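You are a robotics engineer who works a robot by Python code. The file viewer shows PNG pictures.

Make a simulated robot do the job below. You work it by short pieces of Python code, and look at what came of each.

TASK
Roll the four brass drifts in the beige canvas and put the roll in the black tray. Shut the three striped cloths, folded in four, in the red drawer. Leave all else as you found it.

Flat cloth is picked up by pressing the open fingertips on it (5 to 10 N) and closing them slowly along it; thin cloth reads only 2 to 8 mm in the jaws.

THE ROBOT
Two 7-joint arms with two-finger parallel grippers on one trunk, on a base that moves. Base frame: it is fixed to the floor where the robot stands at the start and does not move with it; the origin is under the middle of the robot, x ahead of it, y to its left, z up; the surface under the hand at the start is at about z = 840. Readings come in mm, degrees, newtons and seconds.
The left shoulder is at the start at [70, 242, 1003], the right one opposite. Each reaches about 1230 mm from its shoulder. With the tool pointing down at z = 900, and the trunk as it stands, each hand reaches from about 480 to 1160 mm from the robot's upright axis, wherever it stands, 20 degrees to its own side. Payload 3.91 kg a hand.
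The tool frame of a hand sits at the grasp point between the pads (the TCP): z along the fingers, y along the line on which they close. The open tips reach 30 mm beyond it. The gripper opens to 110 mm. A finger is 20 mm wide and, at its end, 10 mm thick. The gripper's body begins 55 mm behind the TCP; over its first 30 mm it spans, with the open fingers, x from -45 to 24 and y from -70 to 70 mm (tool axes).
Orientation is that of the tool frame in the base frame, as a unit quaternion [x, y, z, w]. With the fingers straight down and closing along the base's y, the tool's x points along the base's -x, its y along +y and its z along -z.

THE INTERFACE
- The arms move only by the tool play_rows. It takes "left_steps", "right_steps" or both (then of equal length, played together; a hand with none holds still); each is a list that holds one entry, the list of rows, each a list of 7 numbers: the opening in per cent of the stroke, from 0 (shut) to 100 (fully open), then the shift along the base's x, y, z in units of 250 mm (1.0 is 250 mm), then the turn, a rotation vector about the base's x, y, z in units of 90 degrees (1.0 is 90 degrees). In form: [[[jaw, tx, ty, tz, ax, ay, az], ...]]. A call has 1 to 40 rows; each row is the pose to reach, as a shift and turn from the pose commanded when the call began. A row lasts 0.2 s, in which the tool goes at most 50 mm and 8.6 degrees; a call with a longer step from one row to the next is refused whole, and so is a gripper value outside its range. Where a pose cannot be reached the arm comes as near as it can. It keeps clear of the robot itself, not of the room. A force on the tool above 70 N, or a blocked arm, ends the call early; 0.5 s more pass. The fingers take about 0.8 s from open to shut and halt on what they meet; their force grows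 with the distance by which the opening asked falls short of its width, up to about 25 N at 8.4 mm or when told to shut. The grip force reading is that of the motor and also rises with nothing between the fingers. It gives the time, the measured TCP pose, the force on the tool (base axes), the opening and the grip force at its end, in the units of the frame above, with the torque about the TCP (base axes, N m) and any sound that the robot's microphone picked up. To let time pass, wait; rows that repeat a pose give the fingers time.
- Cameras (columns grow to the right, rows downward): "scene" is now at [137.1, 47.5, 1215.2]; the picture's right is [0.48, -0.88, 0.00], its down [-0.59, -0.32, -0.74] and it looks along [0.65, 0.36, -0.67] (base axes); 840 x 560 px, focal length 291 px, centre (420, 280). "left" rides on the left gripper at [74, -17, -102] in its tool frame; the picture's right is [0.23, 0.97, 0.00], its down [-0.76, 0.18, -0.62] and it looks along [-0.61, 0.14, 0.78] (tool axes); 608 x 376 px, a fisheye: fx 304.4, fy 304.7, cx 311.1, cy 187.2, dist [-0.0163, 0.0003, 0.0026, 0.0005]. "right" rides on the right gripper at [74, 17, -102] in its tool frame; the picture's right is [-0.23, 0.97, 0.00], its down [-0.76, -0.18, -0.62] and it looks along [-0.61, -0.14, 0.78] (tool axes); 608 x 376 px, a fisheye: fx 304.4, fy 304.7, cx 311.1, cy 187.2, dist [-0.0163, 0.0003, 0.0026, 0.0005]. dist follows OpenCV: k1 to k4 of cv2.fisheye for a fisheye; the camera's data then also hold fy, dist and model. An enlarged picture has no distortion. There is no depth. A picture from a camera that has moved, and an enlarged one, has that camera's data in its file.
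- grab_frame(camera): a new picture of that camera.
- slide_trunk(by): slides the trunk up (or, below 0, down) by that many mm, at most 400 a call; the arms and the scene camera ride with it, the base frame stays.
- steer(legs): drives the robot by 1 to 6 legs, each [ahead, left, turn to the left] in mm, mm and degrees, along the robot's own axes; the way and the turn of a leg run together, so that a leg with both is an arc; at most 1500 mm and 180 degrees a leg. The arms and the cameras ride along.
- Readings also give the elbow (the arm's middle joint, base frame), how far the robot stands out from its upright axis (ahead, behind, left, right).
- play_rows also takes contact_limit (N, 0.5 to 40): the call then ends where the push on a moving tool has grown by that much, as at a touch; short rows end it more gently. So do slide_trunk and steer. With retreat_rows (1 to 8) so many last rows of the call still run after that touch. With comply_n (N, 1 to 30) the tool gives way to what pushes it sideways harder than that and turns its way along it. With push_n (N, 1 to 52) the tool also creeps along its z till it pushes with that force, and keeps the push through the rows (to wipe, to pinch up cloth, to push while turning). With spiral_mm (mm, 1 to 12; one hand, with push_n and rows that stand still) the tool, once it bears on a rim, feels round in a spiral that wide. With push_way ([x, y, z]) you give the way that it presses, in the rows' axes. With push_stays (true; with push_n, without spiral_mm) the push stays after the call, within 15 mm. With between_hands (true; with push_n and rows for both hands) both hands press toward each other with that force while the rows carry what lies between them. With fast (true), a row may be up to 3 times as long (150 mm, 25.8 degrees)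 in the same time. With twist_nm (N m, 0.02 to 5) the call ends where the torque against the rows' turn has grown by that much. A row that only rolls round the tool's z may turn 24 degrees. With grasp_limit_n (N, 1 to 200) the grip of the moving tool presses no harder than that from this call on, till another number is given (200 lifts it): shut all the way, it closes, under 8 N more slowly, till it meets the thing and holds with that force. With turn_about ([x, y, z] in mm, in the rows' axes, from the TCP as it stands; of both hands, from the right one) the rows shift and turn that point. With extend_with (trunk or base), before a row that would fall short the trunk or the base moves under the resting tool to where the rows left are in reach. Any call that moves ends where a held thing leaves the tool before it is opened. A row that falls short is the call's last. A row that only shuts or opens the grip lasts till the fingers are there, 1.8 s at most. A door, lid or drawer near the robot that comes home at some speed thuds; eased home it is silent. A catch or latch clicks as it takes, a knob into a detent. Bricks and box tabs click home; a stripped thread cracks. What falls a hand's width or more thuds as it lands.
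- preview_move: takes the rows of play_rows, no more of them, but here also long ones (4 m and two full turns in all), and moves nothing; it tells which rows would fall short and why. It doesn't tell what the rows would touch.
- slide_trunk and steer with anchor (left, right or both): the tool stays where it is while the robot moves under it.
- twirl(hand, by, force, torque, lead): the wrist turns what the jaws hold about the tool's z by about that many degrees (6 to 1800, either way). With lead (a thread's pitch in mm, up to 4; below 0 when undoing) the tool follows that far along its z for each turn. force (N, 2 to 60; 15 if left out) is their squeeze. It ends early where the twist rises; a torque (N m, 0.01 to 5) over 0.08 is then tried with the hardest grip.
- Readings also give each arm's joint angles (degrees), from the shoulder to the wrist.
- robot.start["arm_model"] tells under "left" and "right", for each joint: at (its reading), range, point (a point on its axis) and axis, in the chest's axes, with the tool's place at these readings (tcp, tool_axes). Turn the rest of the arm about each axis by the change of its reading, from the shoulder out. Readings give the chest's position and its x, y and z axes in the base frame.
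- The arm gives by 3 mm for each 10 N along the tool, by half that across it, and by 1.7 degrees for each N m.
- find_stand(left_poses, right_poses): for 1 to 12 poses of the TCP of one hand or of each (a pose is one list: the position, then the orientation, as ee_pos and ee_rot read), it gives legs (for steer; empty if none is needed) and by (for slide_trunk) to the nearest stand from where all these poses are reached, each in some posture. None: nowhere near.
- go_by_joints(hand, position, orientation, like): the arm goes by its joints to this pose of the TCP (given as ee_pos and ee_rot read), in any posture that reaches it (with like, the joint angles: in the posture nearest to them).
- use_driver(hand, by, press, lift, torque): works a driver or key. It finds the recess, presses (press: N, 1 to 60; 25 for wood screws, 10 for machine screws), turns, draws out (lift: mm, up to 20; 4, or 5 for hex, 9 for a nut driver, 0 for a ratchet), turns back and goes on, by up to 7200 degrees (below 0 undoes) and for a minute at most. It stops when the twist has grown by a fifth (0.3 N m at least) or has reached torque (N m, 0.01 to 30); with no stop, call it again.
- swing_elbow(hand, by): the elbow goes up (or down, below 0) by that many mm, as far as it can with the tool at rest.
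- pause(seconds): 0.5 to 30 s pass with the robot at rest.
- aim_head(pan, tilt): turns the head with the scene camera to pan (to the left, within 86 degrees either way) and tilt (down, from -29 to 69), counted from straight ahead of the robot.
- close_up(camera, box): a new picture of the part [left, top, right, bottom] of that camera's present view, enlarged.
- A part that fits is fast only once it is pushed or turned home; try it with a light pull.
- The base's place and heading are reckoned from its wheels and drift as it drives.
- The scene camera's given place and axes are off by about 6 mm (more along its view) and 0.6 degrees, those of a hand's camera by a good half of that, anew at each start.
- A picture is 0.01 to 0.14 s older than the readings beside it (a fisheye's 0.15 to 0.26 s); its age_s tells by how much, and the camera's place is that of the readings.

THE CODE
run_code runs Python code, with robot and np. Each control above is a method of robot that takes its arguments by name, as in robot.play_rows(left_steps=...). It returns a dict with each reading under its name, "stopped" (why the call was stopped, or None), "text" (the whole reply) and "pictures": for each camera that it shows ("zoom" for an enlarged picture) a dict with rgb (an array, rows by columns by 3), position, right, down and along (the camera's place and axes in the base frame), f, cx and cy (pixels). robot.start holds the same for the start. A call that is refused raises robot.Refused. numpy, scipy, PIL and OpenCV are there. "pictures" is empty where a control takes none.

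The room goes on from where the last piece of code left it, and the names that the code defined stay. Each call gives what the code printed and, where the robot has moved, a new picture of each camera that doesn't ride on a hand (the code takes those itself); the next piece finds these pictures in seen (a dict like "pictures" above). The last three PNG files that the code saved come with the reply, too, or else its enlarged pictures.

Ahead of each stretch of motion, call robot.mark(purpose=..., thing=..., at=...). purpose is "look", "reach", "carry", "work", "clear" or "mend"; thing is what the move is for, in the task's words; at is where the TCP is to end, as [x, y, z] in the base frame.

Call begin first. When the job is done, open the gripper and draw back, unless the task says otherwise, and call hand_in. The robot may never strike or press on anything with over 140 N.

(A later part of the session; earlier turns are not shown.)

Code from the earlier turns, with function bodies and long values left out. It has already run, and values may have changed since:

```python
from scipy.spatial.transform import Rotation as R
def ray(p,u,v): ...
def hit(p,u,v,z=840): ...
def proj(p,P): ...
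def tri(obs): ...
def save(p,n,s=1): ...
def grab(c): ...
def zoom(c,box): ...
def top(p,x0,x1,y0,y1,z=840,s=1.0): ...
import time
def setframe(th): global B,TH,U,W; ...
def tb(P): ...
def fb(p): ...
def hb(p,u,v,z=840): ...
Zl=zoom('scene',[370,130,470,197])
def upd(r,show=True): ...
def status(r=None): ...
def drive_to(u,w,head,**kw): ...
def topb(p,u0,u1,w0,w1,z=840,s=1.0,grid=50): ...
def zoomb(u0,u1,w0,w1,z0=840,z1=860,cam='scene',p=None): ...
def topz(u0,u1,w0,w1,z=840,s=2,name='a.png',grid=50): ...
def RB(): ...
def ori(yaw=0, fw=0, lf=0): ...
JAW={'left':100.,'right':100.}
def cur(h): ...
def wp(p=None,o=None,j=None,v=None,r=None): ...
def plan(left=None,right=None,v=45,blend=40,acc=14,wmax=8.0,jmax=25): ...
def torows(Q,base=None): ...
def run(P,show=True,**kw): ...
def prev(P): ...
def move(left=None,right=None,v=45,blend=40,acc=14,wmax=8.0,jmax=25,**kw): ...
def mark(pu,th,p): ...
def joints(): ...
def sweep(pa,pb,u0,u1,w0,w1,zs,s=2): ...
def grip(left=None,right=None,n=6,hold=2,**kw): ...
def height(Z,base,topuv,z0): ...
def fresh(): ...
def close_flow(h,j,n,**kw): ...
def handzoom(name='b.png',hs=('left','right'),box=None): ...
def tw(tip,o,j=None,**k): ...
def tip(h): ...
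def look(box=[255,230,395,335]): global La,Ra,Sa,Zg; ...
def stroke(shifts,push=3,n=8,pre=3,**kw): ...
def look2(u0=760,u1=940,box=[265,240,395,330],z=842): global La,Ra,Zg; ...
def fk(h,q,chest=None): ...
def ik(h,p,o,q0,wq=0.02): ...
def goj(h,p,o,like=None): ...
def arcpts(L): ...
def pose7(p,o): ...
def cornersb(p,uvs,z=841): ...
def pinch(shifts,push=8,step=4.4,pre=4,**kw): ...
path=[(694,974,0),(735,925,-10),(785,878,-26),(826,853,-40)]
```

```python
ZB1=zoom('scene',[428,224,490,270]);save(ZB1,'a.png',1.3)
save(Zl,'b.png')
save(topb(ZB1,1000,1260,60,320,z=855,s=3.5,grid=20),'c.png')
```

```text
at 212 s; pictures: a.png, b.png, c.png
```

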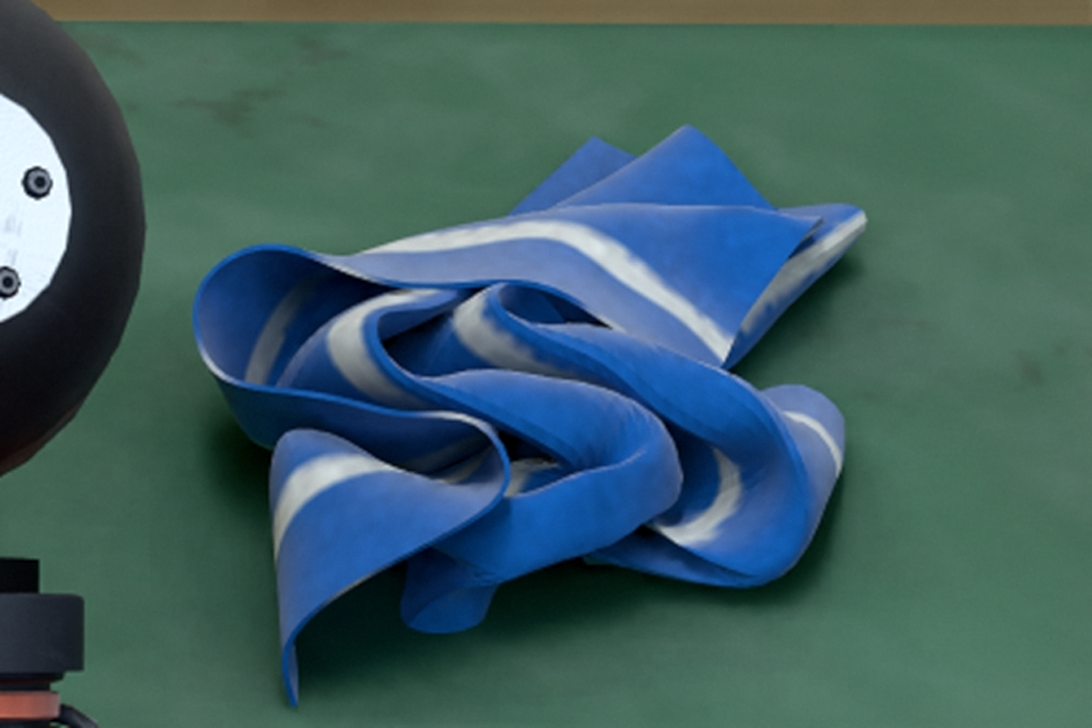

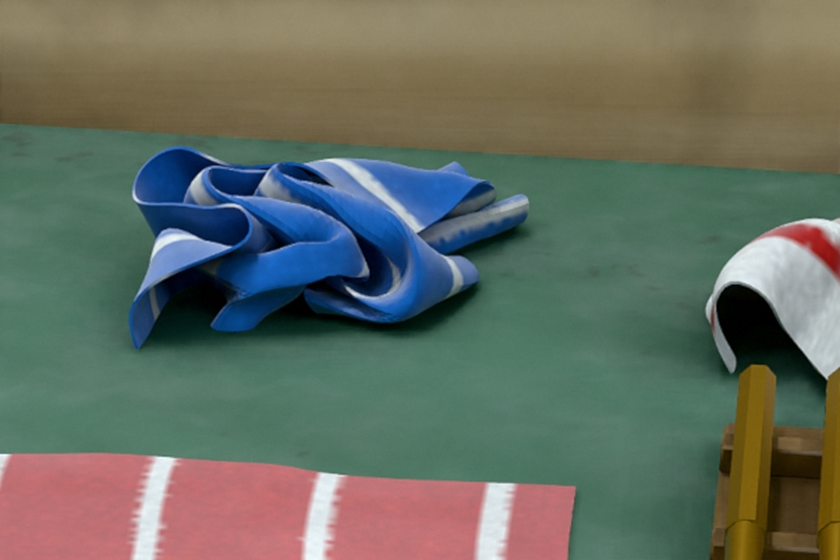

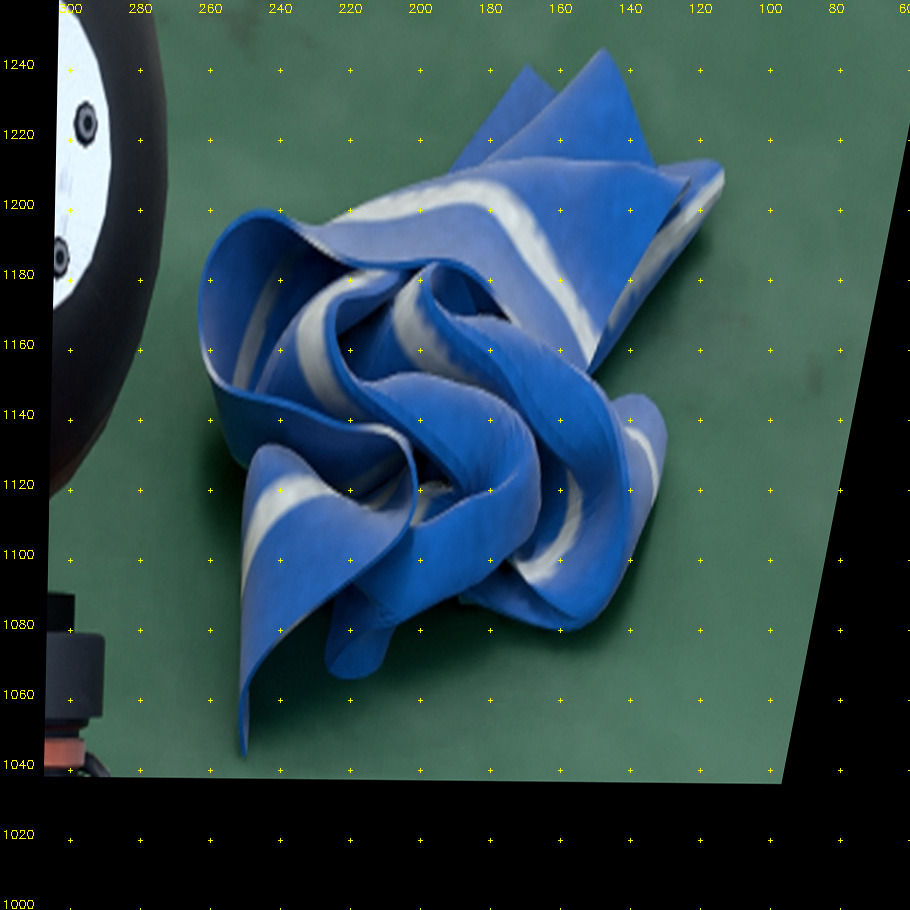

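```python
A=hb(ZB1,296/1.3,707/1.3,841);print(A)
mark('clear','red striped cloth',[870,198,900])
r=move(left=[tw([829,329,857],ori(-90,fw=-40),14)],right=[tw([828,65.5,857],ori(90,fw=-40),14)],jmax=8)
mark('reach','blue striped cloth',[1072,246,872])
r=move(left=[tw([848,329,872],ori(-90,fw=-40),16,v=15,r=8),tw([900,320,925],ori(-70,fw=-25),20),wp([1062,246,945],ori(0),30)],
       right=[tw([847,65.5,872],ori(90,fw=-40),16,v=15,r=8),tw([860,50,925],ori(90,fw=-22),20),wp([850,20,1000],ori(90),30)],blend=40)
joints();fresh();La=grab('left');ZL1=zoom('left',[180,40,440,260]);save(ZL1,'a.png',1.5);save(zoomb(650,880,30,380),'c.png')
```

```text
[1060.2  248.1  841. ]
t=213.5 l: p[847.9 329.2 880.6] F[-1.2  0.3  0.4] w12.7 g0.1 | r: p[847.2  65.7 880. ] F[-0.7  0.2  0.2] w13.0 g0.0 |  
   >> left joints allow a turn about the tool's z of: [150.0, -220.0] / right joints allow a turn about the tool's z of: [210.0, -140.0]
t=217.4 l: p[1062.8  245.4  944.1] F[-0.2  0.3 -0.2] w28.8 g0.1 | r: p[ 850.8   19.4 1000.2] F[-0.3  0.   0.2] w29.0 g0.1 |  
   >> left joints allow a turn about the tool's z of: [230.0, -110.0] / right joints allow a turn about the tool's z of: [200.0, -140.0]
left [92.5, 15.8, -102.3, 81.5, 93.8, -78.4, 65.4] elbow [ 813.7  679.9 1237. ]
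right [80.9, 63.8, -82.2, 122.9, 86.1, -91.2, -31.6] elbow [ 546.  -384.1 1184. ]
at 217 s; pictures: scene, a.png, c.png
```

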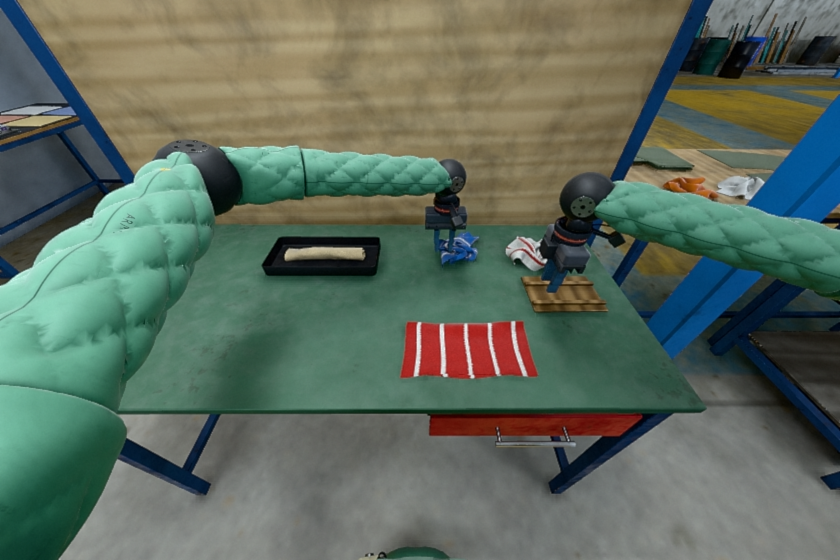

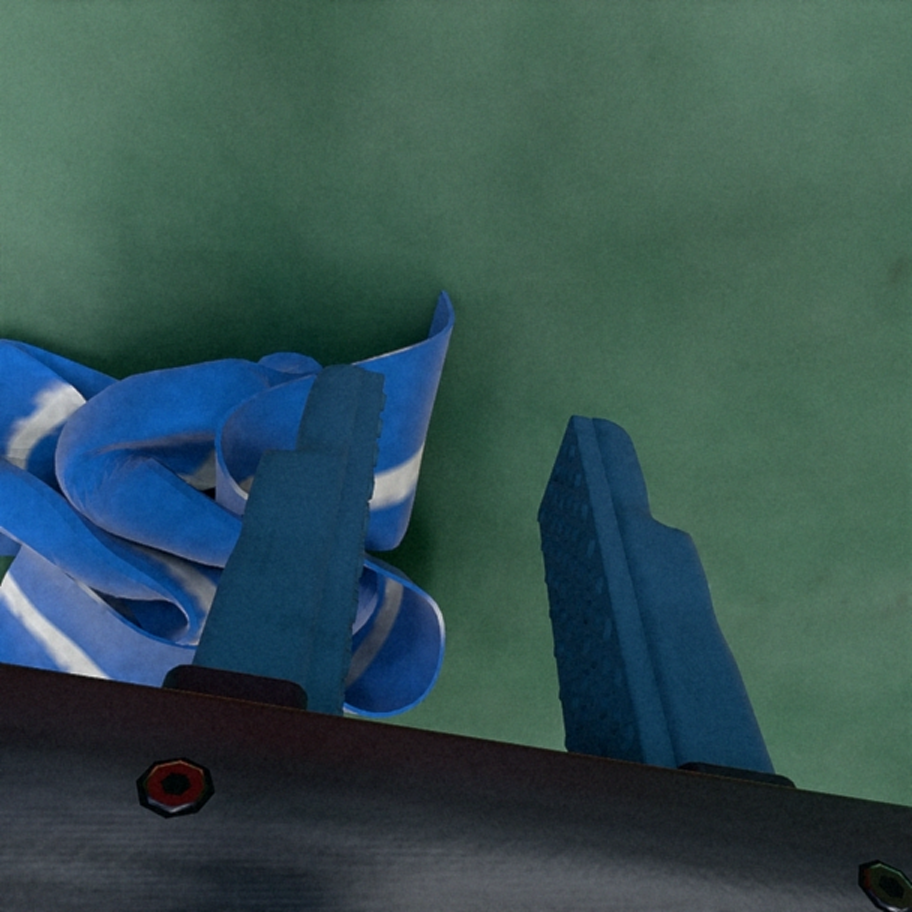

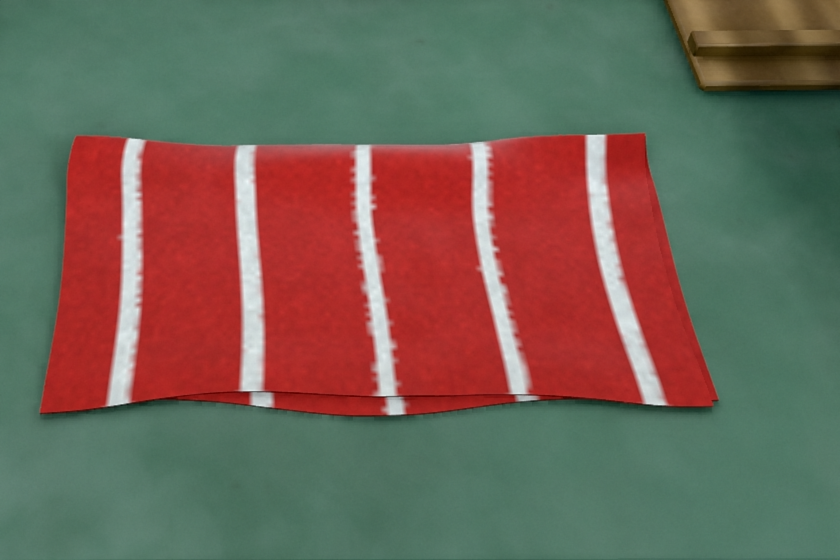

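```python
print(hb(ZL1,444/1.5,291/1.5,841),hb(ZL1,453/1.5,325/1.5,858),hb(ZL1,400/1.5,548/1.5,850))
print(tri([(ZL1,444/1.5,291/1.5),(ZB1,296/1.3,707/1.3)]))
print([height(Zl,(138,348),(130,318),841)])
save(topb(La,1020,1200,140,300,z=850,s=5,grid=10),'a.png')
save(zoomb(1020,1200,440,800,840,880),'b.png')
```

```text
[1062.   240.6  841. ] [1062.6  243.   858. ] [1128.6  243.5  850. ]
(array([915. , 596.8, 835.9]), [3.417572644182342, 3.4175726441822807])
[np.float64(11.700000000011755)]
at 217 s; pictures: a.png, b.png
```

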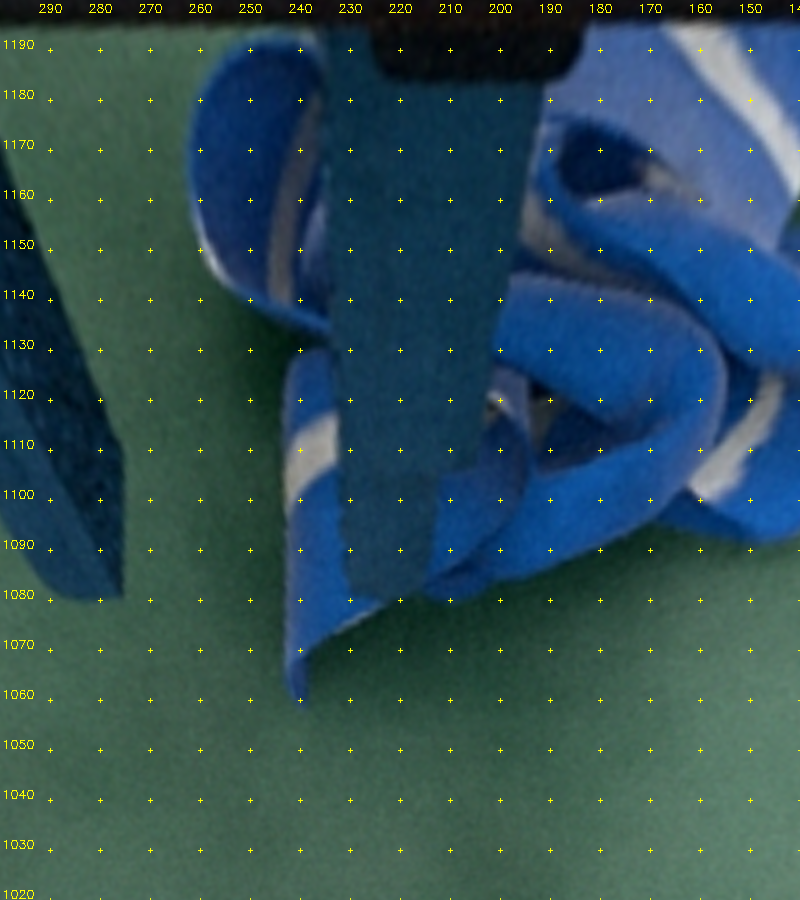

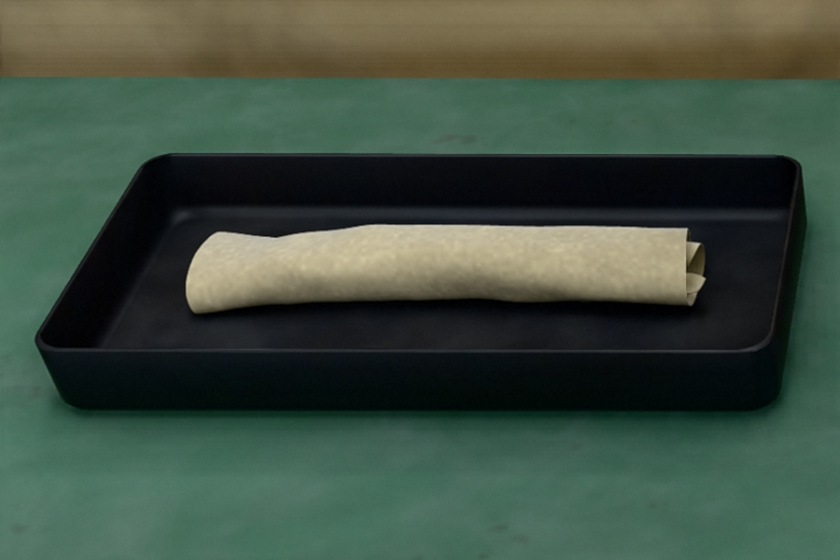

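```python
r=move(left=[wp([1056,241,890],ori(0),22),wp([1060,241,873],v=10),wp([1070,241,871.5],v=8)],v=25,blend=8)
r=close_flow('left',0,1)
fresh();ZL2=zoom('left',[180,40,440,260]);save(ZL2,'a.png',1.3);save(zoom('scene',[420,224,490,275]),'c.png')
```

```text
t=219.0 l: p[1070.2  241.2  872. ] F[-0.2  0.1 -0.1] w21.8 g0.1 | r: p[850.9  19.  999.9] F[-0.5 -0.2  0.2] w29.0 g0.1 |  
   >> left joints allow a turn about the tool's z of: [230.0, -110.0]
t=220.2 l: p[1070.   241.4  871.7] F[-0.5  0.1 -0.5] w1.8 g25.2 | r: p[ 850.8   19.3 1000.1] F[-0.4 -0.3  0.2] w29.0 g0.0 |  
   >> left joints allow a turn about the tool's z of: [230.0, -110.0]
at 220 s; pictures: scene, a.png, c.png
```

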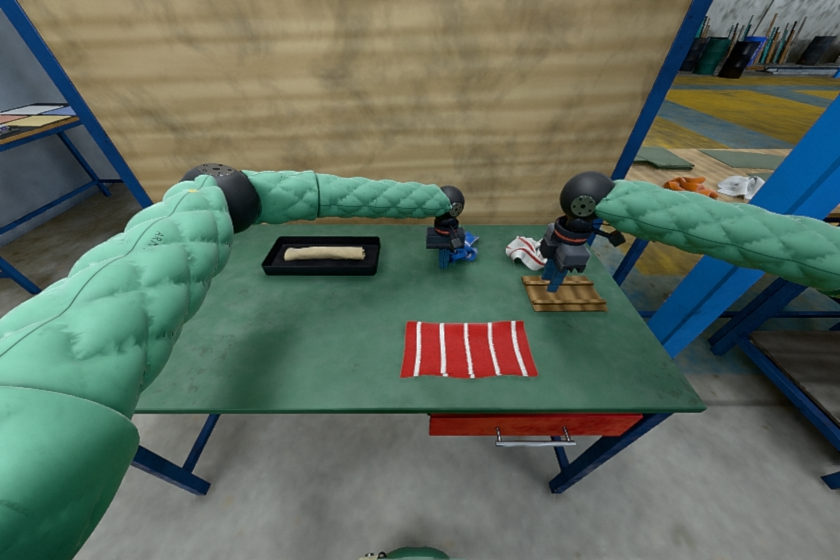

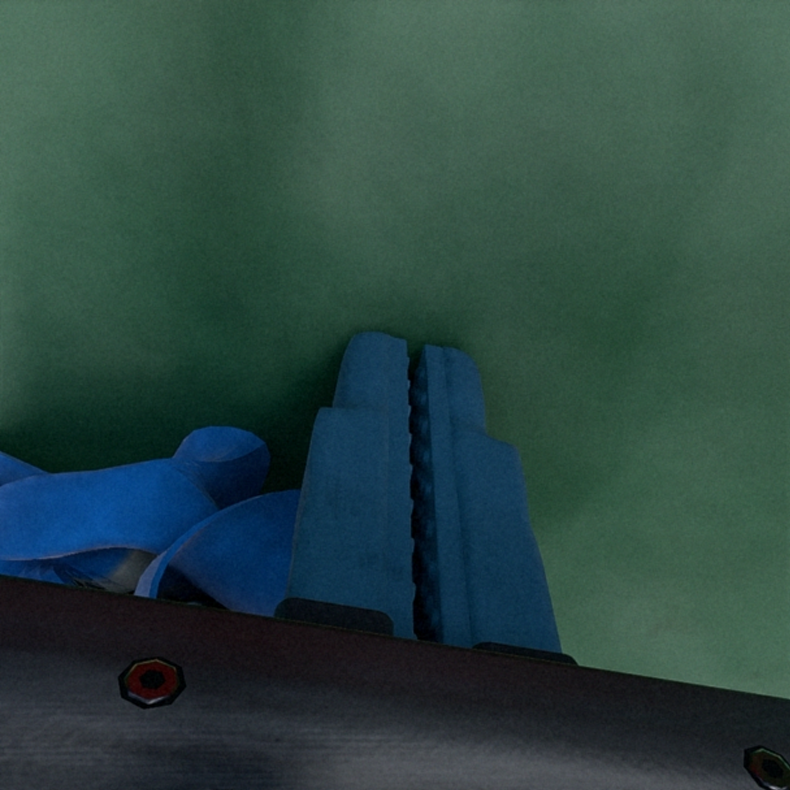

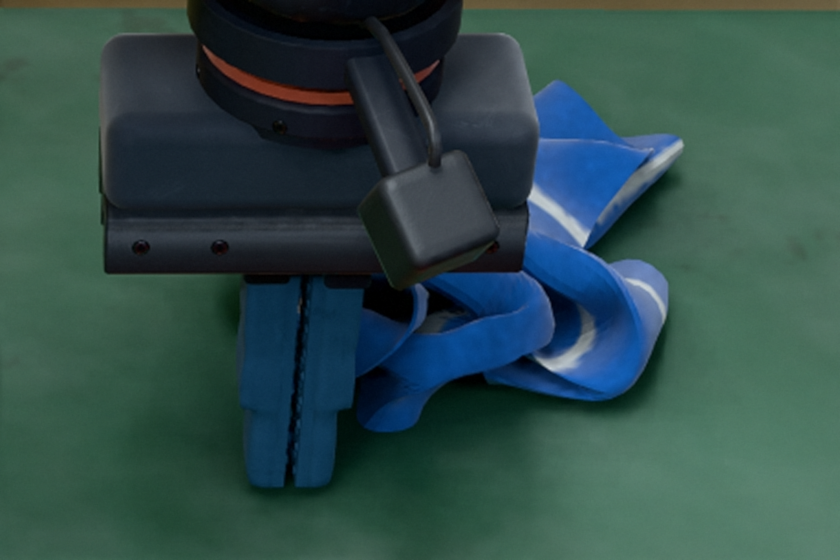

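```python
P=plan(left=[wp([1075,240,960],ori(0),v=25),wp([1040,280,1280],ori(-45,fw=10)),wp([920,520,1340],ori(-90,fw=20))],blend=80,v=35);prev(P)
mark('carry','blue striped cloth',[810,520,1340])
r=run(P);joints()
fresh();save(zoom('scene',[220,60,480,320]),'c.png')
```

```text
23 rows: every row is in reach
t=225.3 l: p[ 920.5  519.6 1340.4] F[-0.1 -0.7 -0.9] w1.8 g25.4 | r: p[851.   19.6 999.9] F[-0.5 -0.1  0.1] w29.0 g0.1 |  
   >> left joints allow a turn about the tool's z of: [140.0, -200.0]
left [116.2, 49.1, -87.4, 112.8, 96.4, -95.1, -25.9] elbow [ 627.9  953.9 1394. ]
right [80.9, 63.9, -82.6, 122.6, 86.1, -90.8, -32.0] elbow [ 544.7 -384.7 1185. ]
at 226 s; pictures: scene, c.png
```

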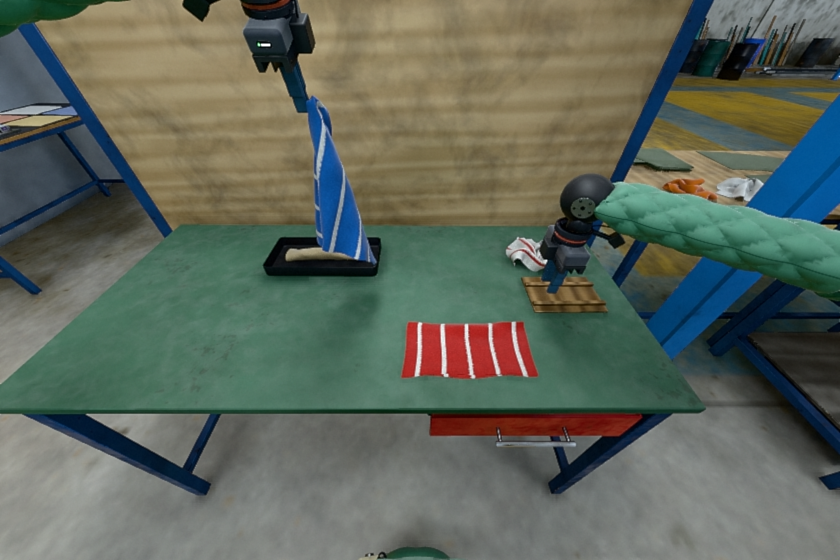

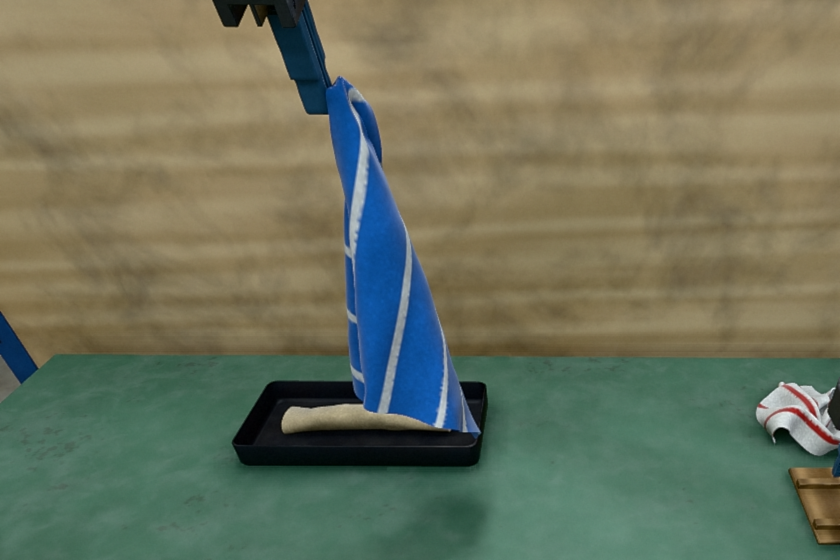

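```python
r=drive_to(100,331.5,19.8)
print(tip('left'))
P=plan(right=[wp([790,250,1030],ori(90,lf=65),34)]);prev(P)
mark('reach','blue striped cloth',[800,430,1030])
r=run(P);joints()
time.sleep(1.0);Ra=grab('right');save(Ra,'b.png',1.6);ZH=zoom('scene',[260,80,440,300]);save(ZH,'c.png',1.5)
```

```text
leg [-107.2    3.5] -0.3000000000000007
t=231.3 l: p[ 816.1  521.1 1340.2] F[-0.1 -0.2 -1. ] w1.8 g24.7 | r: p[743.6  21.1 999.9] F[-0.5 -0.1  0.2] w29.0 g0.2 |  
[ 826.2  521.  1312. ]
12 rows: every row is in reach
t=234.3 l: p[ 816.2  521.9 1340.1] F[ 0.2 -0.5 -0.6] w1.8 g25.0 | r: p[ 790.4  250.4 1030.2] F[-0.3  0.   0.3] w35.0 g0.1 |  
   >> right joints allow a turn about the tool's z of: [250.0, -130.0]
left [116.2, 49.2, -87.3, 112.9, 96.4, -95.1, -25.9] elbow [ 525.5  956.4 1393. ]
right [60.9, 52.7, -66.2, 115.8, 117.3, -44.8, -48.6] elbow [ 484.6 -322.1 1064. ]
at 236 s; pictures: scene, b.png, c.png
```

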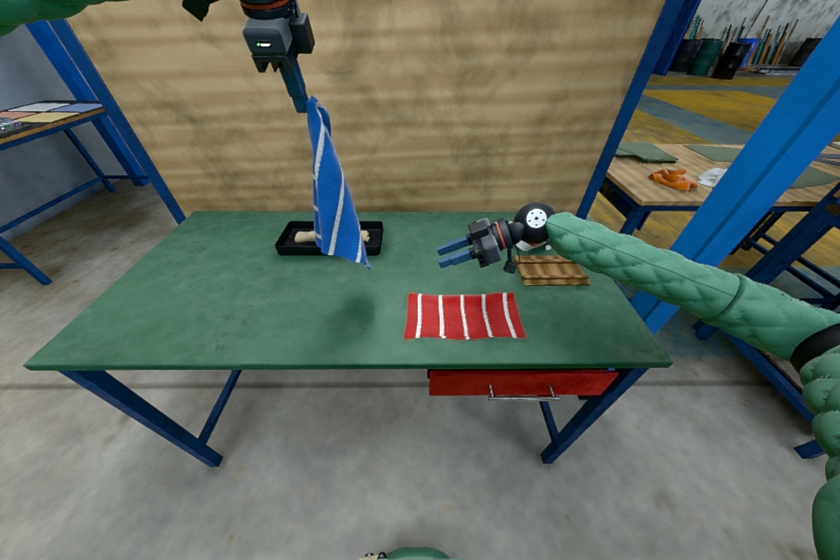

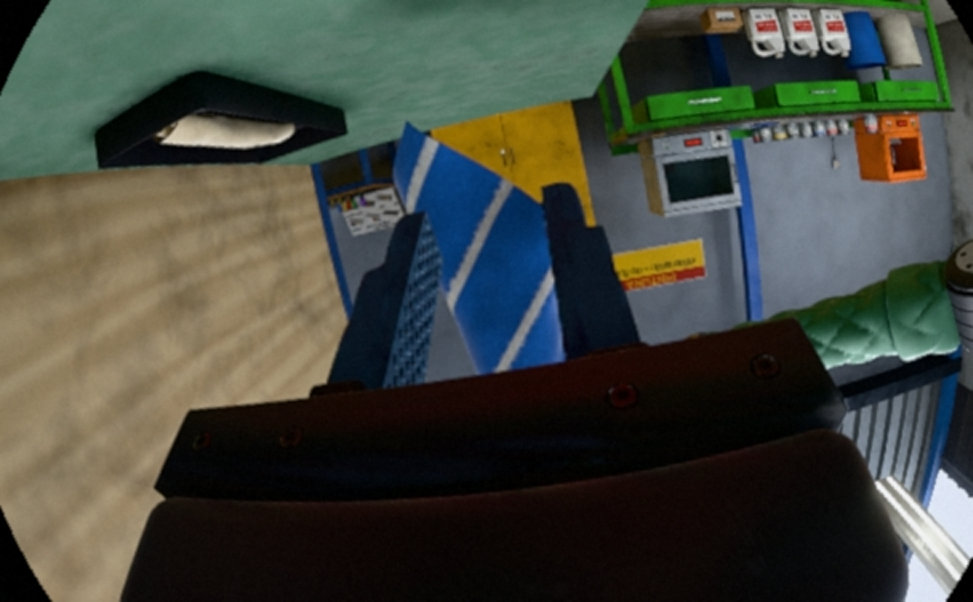

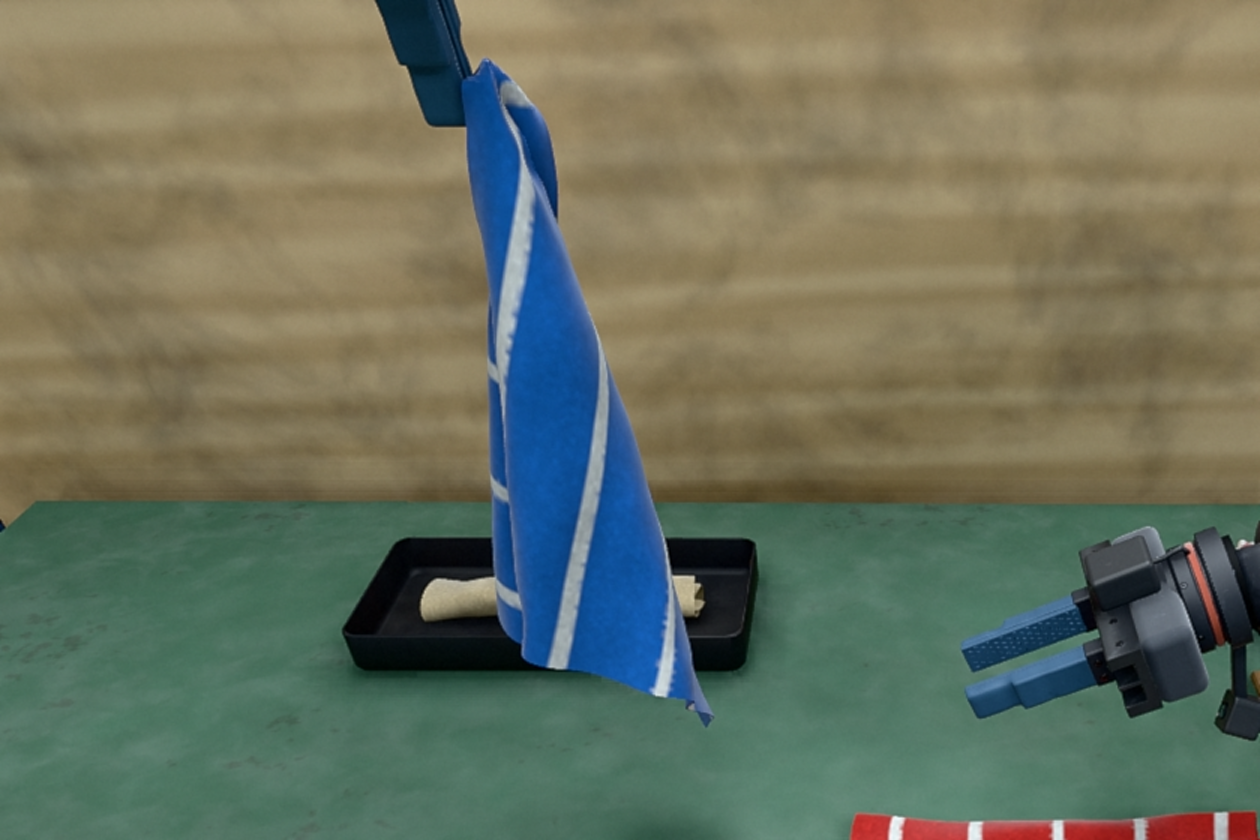

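```python
time.sleep(1.5)
Ra=grab('right');La=grab('left');ZH=zoom('scene',[260,80,440,300]);ZR=zoom('right',[220,50,420,250]);ZL=zoom('left',[200,40,440,260])
save(ZH,'c.png',1.5);save(ZR,'b.png',1.5);save(ZL,'a.png',1.5)
P,e=tri([(ZH,708/1.5,726/1.5),(Ra,407/1.6,121/1.6)]);print(tb(P),e,np.linalg.norm(tb(P)-tip('left')))
```

```text
[850.5 455.5 939.4] [9.206244326689351, 9.206244326689486] 379.04507767180905
at 240 s; pictures: c.png, b.png, a.png
```

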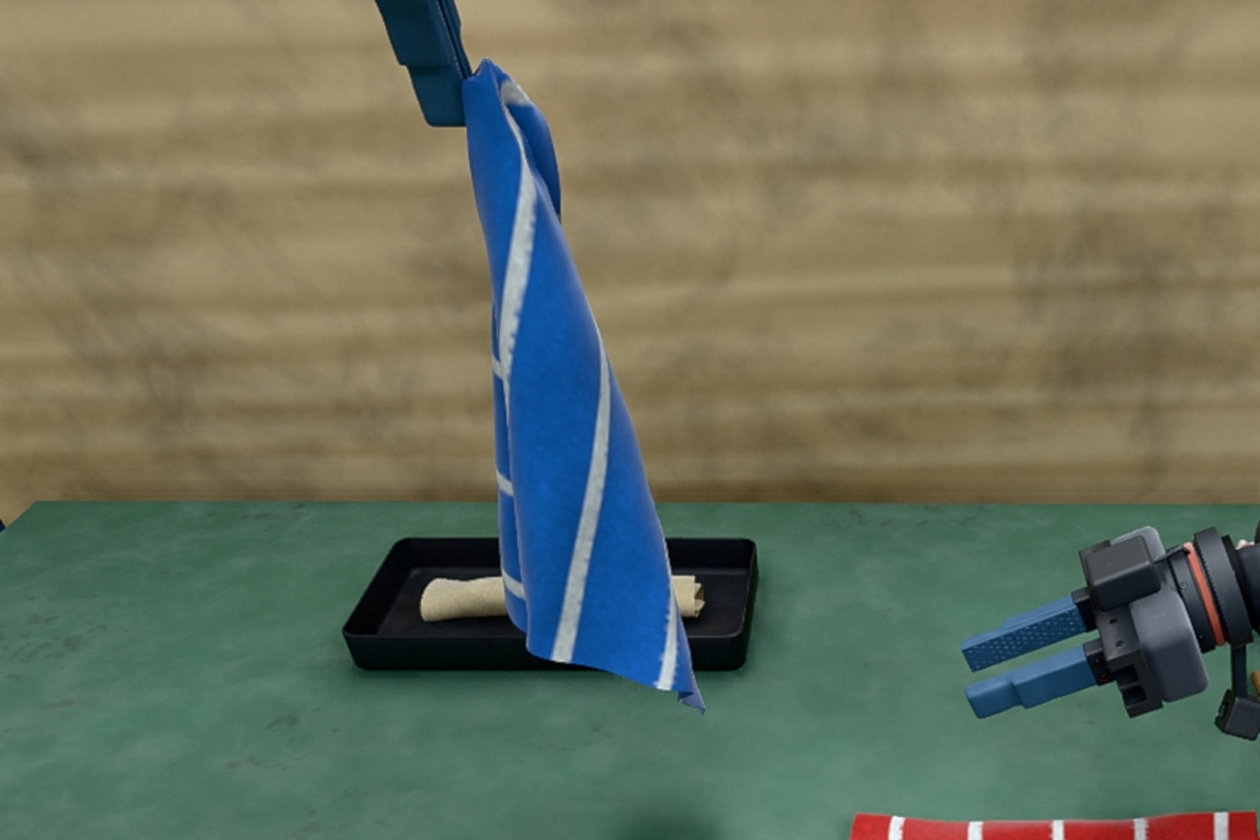

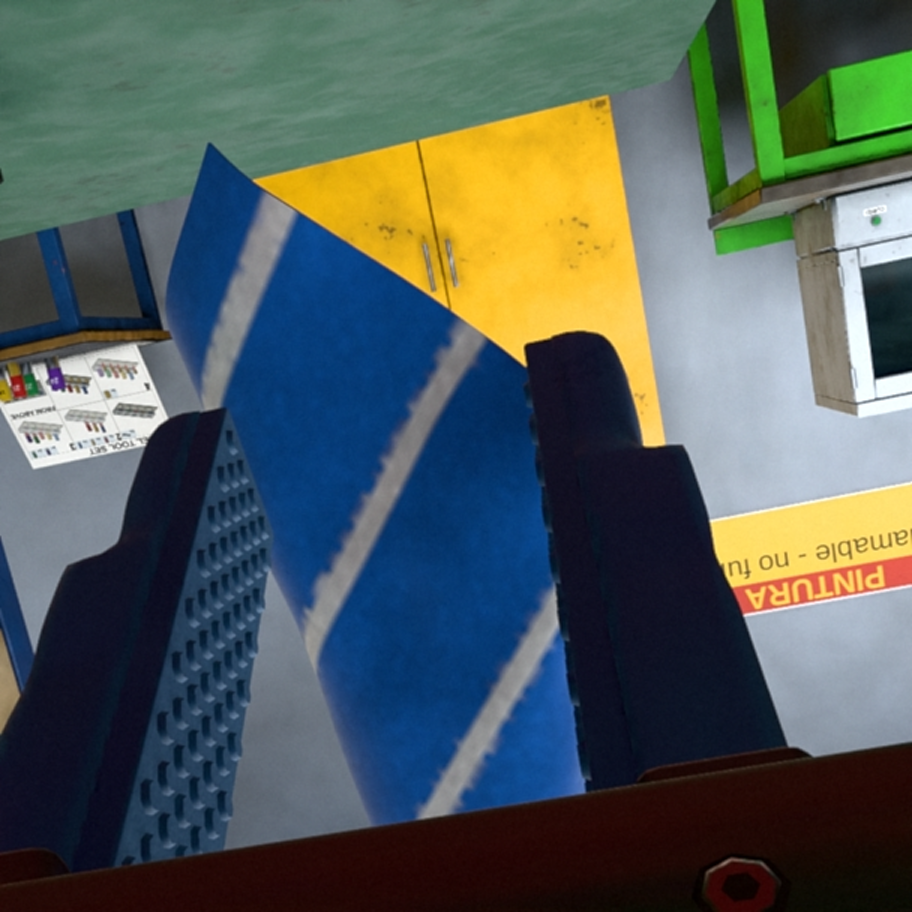

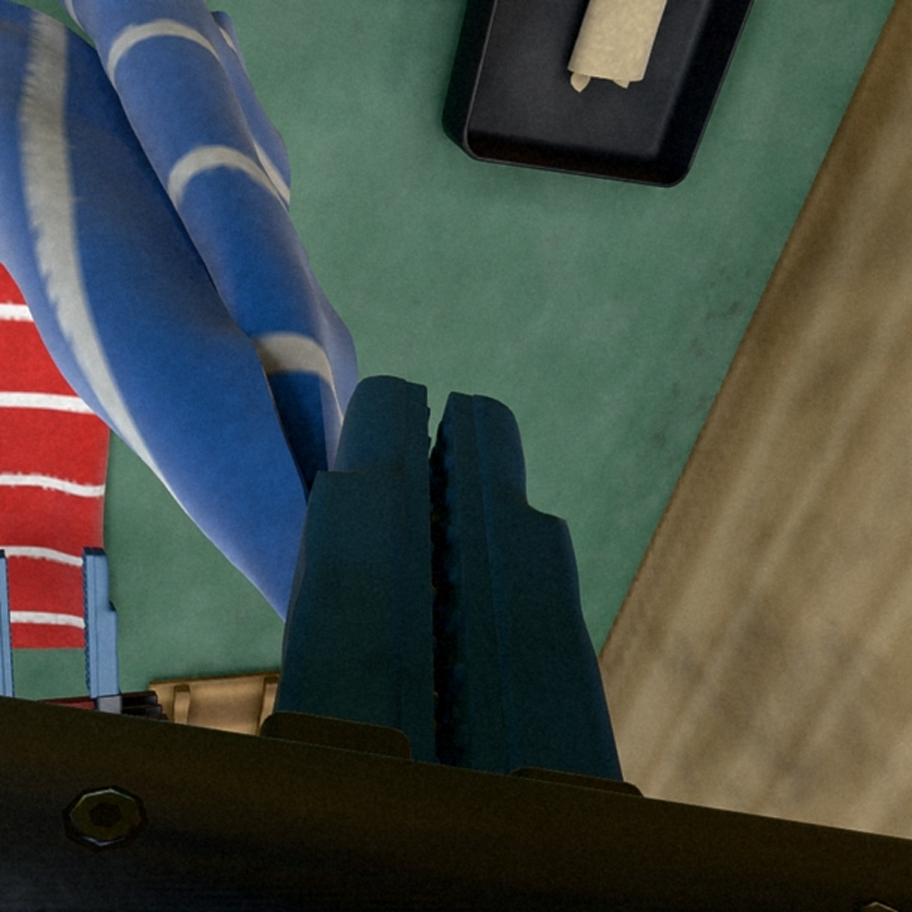

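```python
ZL=zoom('left',[130,0,350,190]);save(ZL,'a.png',1.6);save(grab('left'),'b.png',1.6)
```

```text
at 240 s; pictures: a.png, b.png
```

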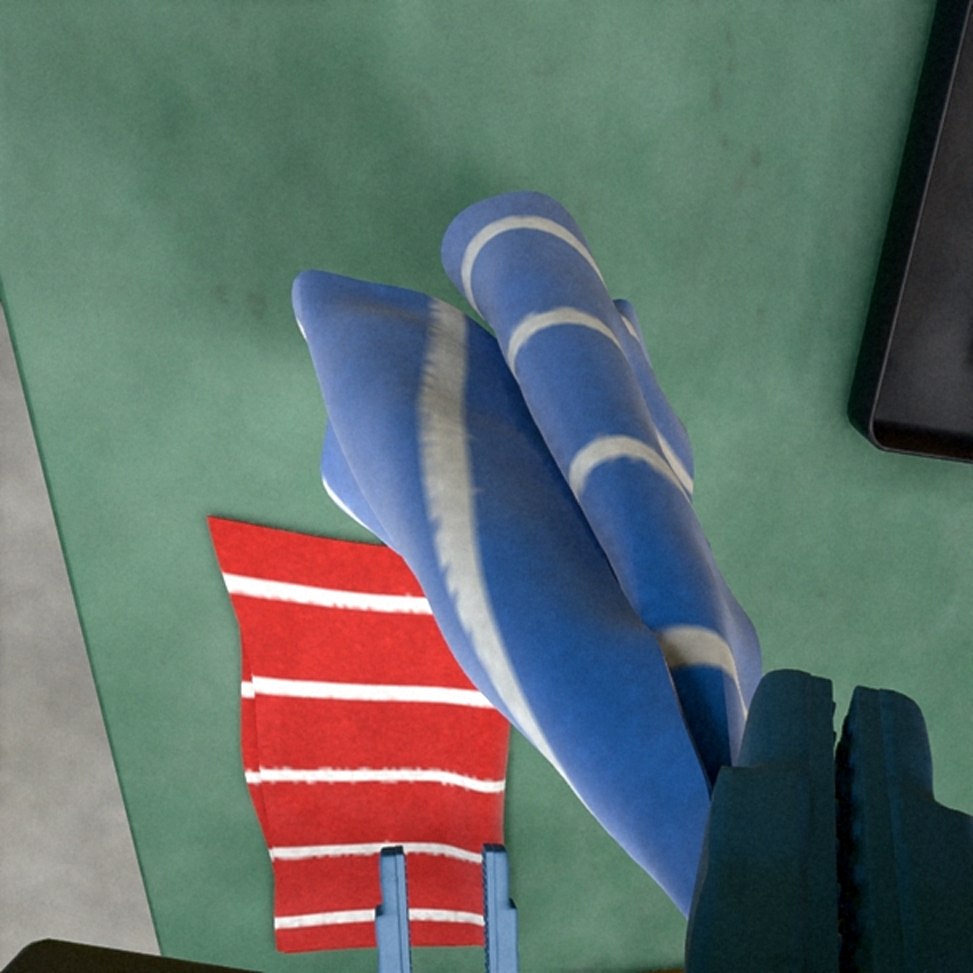

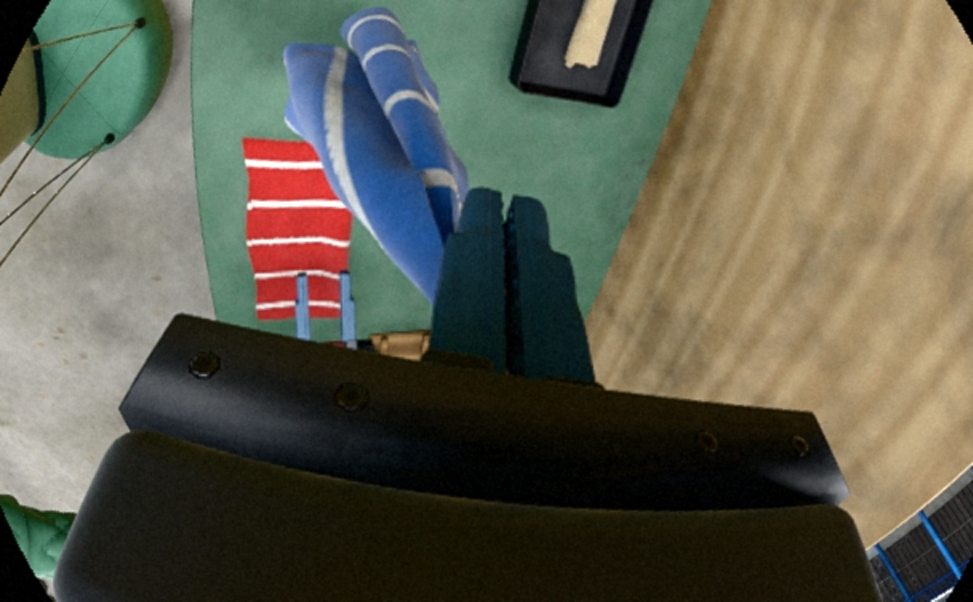

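```python
P=plan(left=[tw([826,521,1318],ori(0,fw=-0,lf=-25)),tw([826,521,1318],ori(90,lf=-65))],blend=0,wmax=7);prev(P)
P2=plan(left=[tw([826,521,1318],ori(-180,fw=70))],wmax=7);prev(P2)
```

```text
32 rows: left hand would fall short: row 29, 30, 31, 32 (row 29: joint 7 at its end (1 is at the shoulder); short by 0.0 mm and 42.0 degrees; another posture of the arm reaches the last pose; with extend_with the robot looks for a place from which the rows are in reach)
18 rows: every row is in reach
at 240 s; pictures: scene
```

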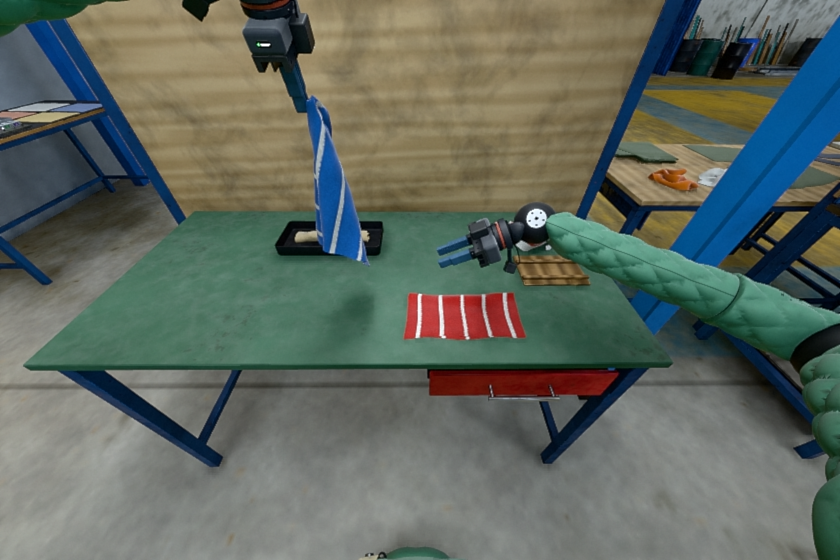

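```python
def rz(a): return R.from_euler('z',a,degrees=True)
P=plan(left=[tw([826,521,1320],ori(-180,fw=45)),tw([826,521,1325],rz(-90)*ori(-180,fw=72))],blend=15,wmax=7);r=prev(P)
if 'every row' in r['text']:
    mark('work','blue striped cloth',[826,549,1334])
    r=run(P);joints();time.sleep(2.5)
    Ra=grab('right');La=grab('left');ZH=zoom('scene',[260,80,440,300]);ZR=zoom('right',[220,50,420,250])
    save(ZH,'c.png',1.5);save(ZR,'b.png',1.5);save(La,'a.png',1.5)
```

```text
30 rows: left hand would fall short: row 24, 25, 26, 27, 28, 29, 30 (row 24: joint 7 at its end (1 is at the shoulder); short by 3.0 mm and 7.0 degrees; another posture of the arm reaches the last pose; with extend_with the robot looks for a place from which the rows are in reach)
at 240 s; pictures: scene
```

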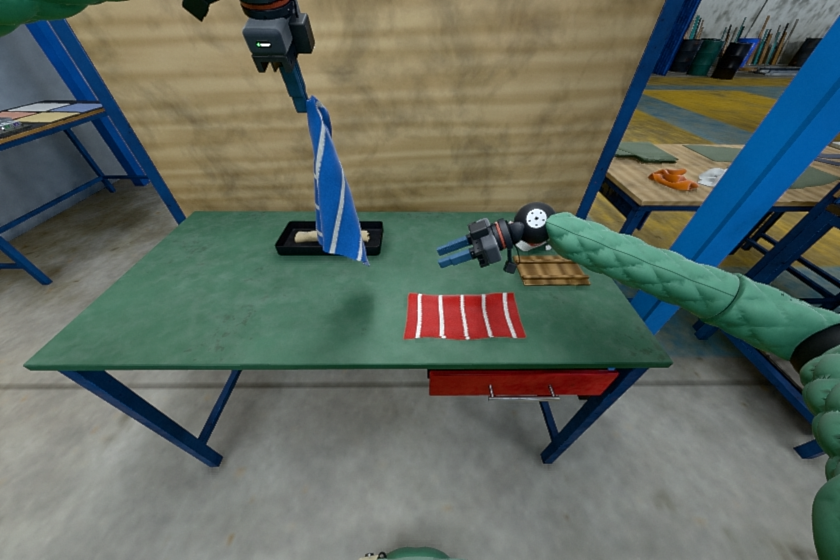

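```python
for yw,lf in[(85,-45),(75,-45),(70,-40),(60,-40)]:
    P=plan(left=[tw([826,521,1316],ori(0,lf=-15)),tw([826,521,1322],ori(yw,lf=lf))],blend=3,wmax=7.5);r=prev(P)
    if 'every row' in r['text']: print(yw,lf);break
if 'every row' in r['text']:
    mark('work','blue striped cloth',[826,541,1343])
    r=run(P);joints();time.sleep(2.5)
    Ra=grab('right');La=grab('left');ZH=zoom('scene',[260,80,440,300]);ZR=zoom('right',[220,50,420,250])
    save(ZH,'c.png',1.5);save(ZR,'b.png',1.5);save(La,'a.png',1.5)
```

```text
28 rows: left hand would fall short: row 27, 28 (row 27: joint 7 at its end (1 is at the shoulder); short by 0.0 mm and 38.0 degrees; another posture of the arm reaches the last pose; with extend_with the robot looks for a place from which the rows are in reach)
27 rows: every row is in reach
75 -45
t=246.2 l: p[ 824.9  541.3 1343.6] F[-0.4 -1.3 -1.1] w1.8 g25.0 | r: p[ 790.4  251.1 1030.3] F[-0.5 -0.   0.2] w35.0 g0.0 |  
   >> left joints allow a turn about the tool's z of: [310.0, -70.0]
left [117.2, 58.6, -96.1, 105.1, 138.2, -68.7, 121.1] elbow [ 464.9 1014.9 1364. ]
right [60.9, 52.7, -66.2, 115.8, 117.3, -44.8, -48.6] elbow [ 484.6 -322.1 1064. ]
at 247 s; pictures: scene, c.png, b.png, a.png
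```

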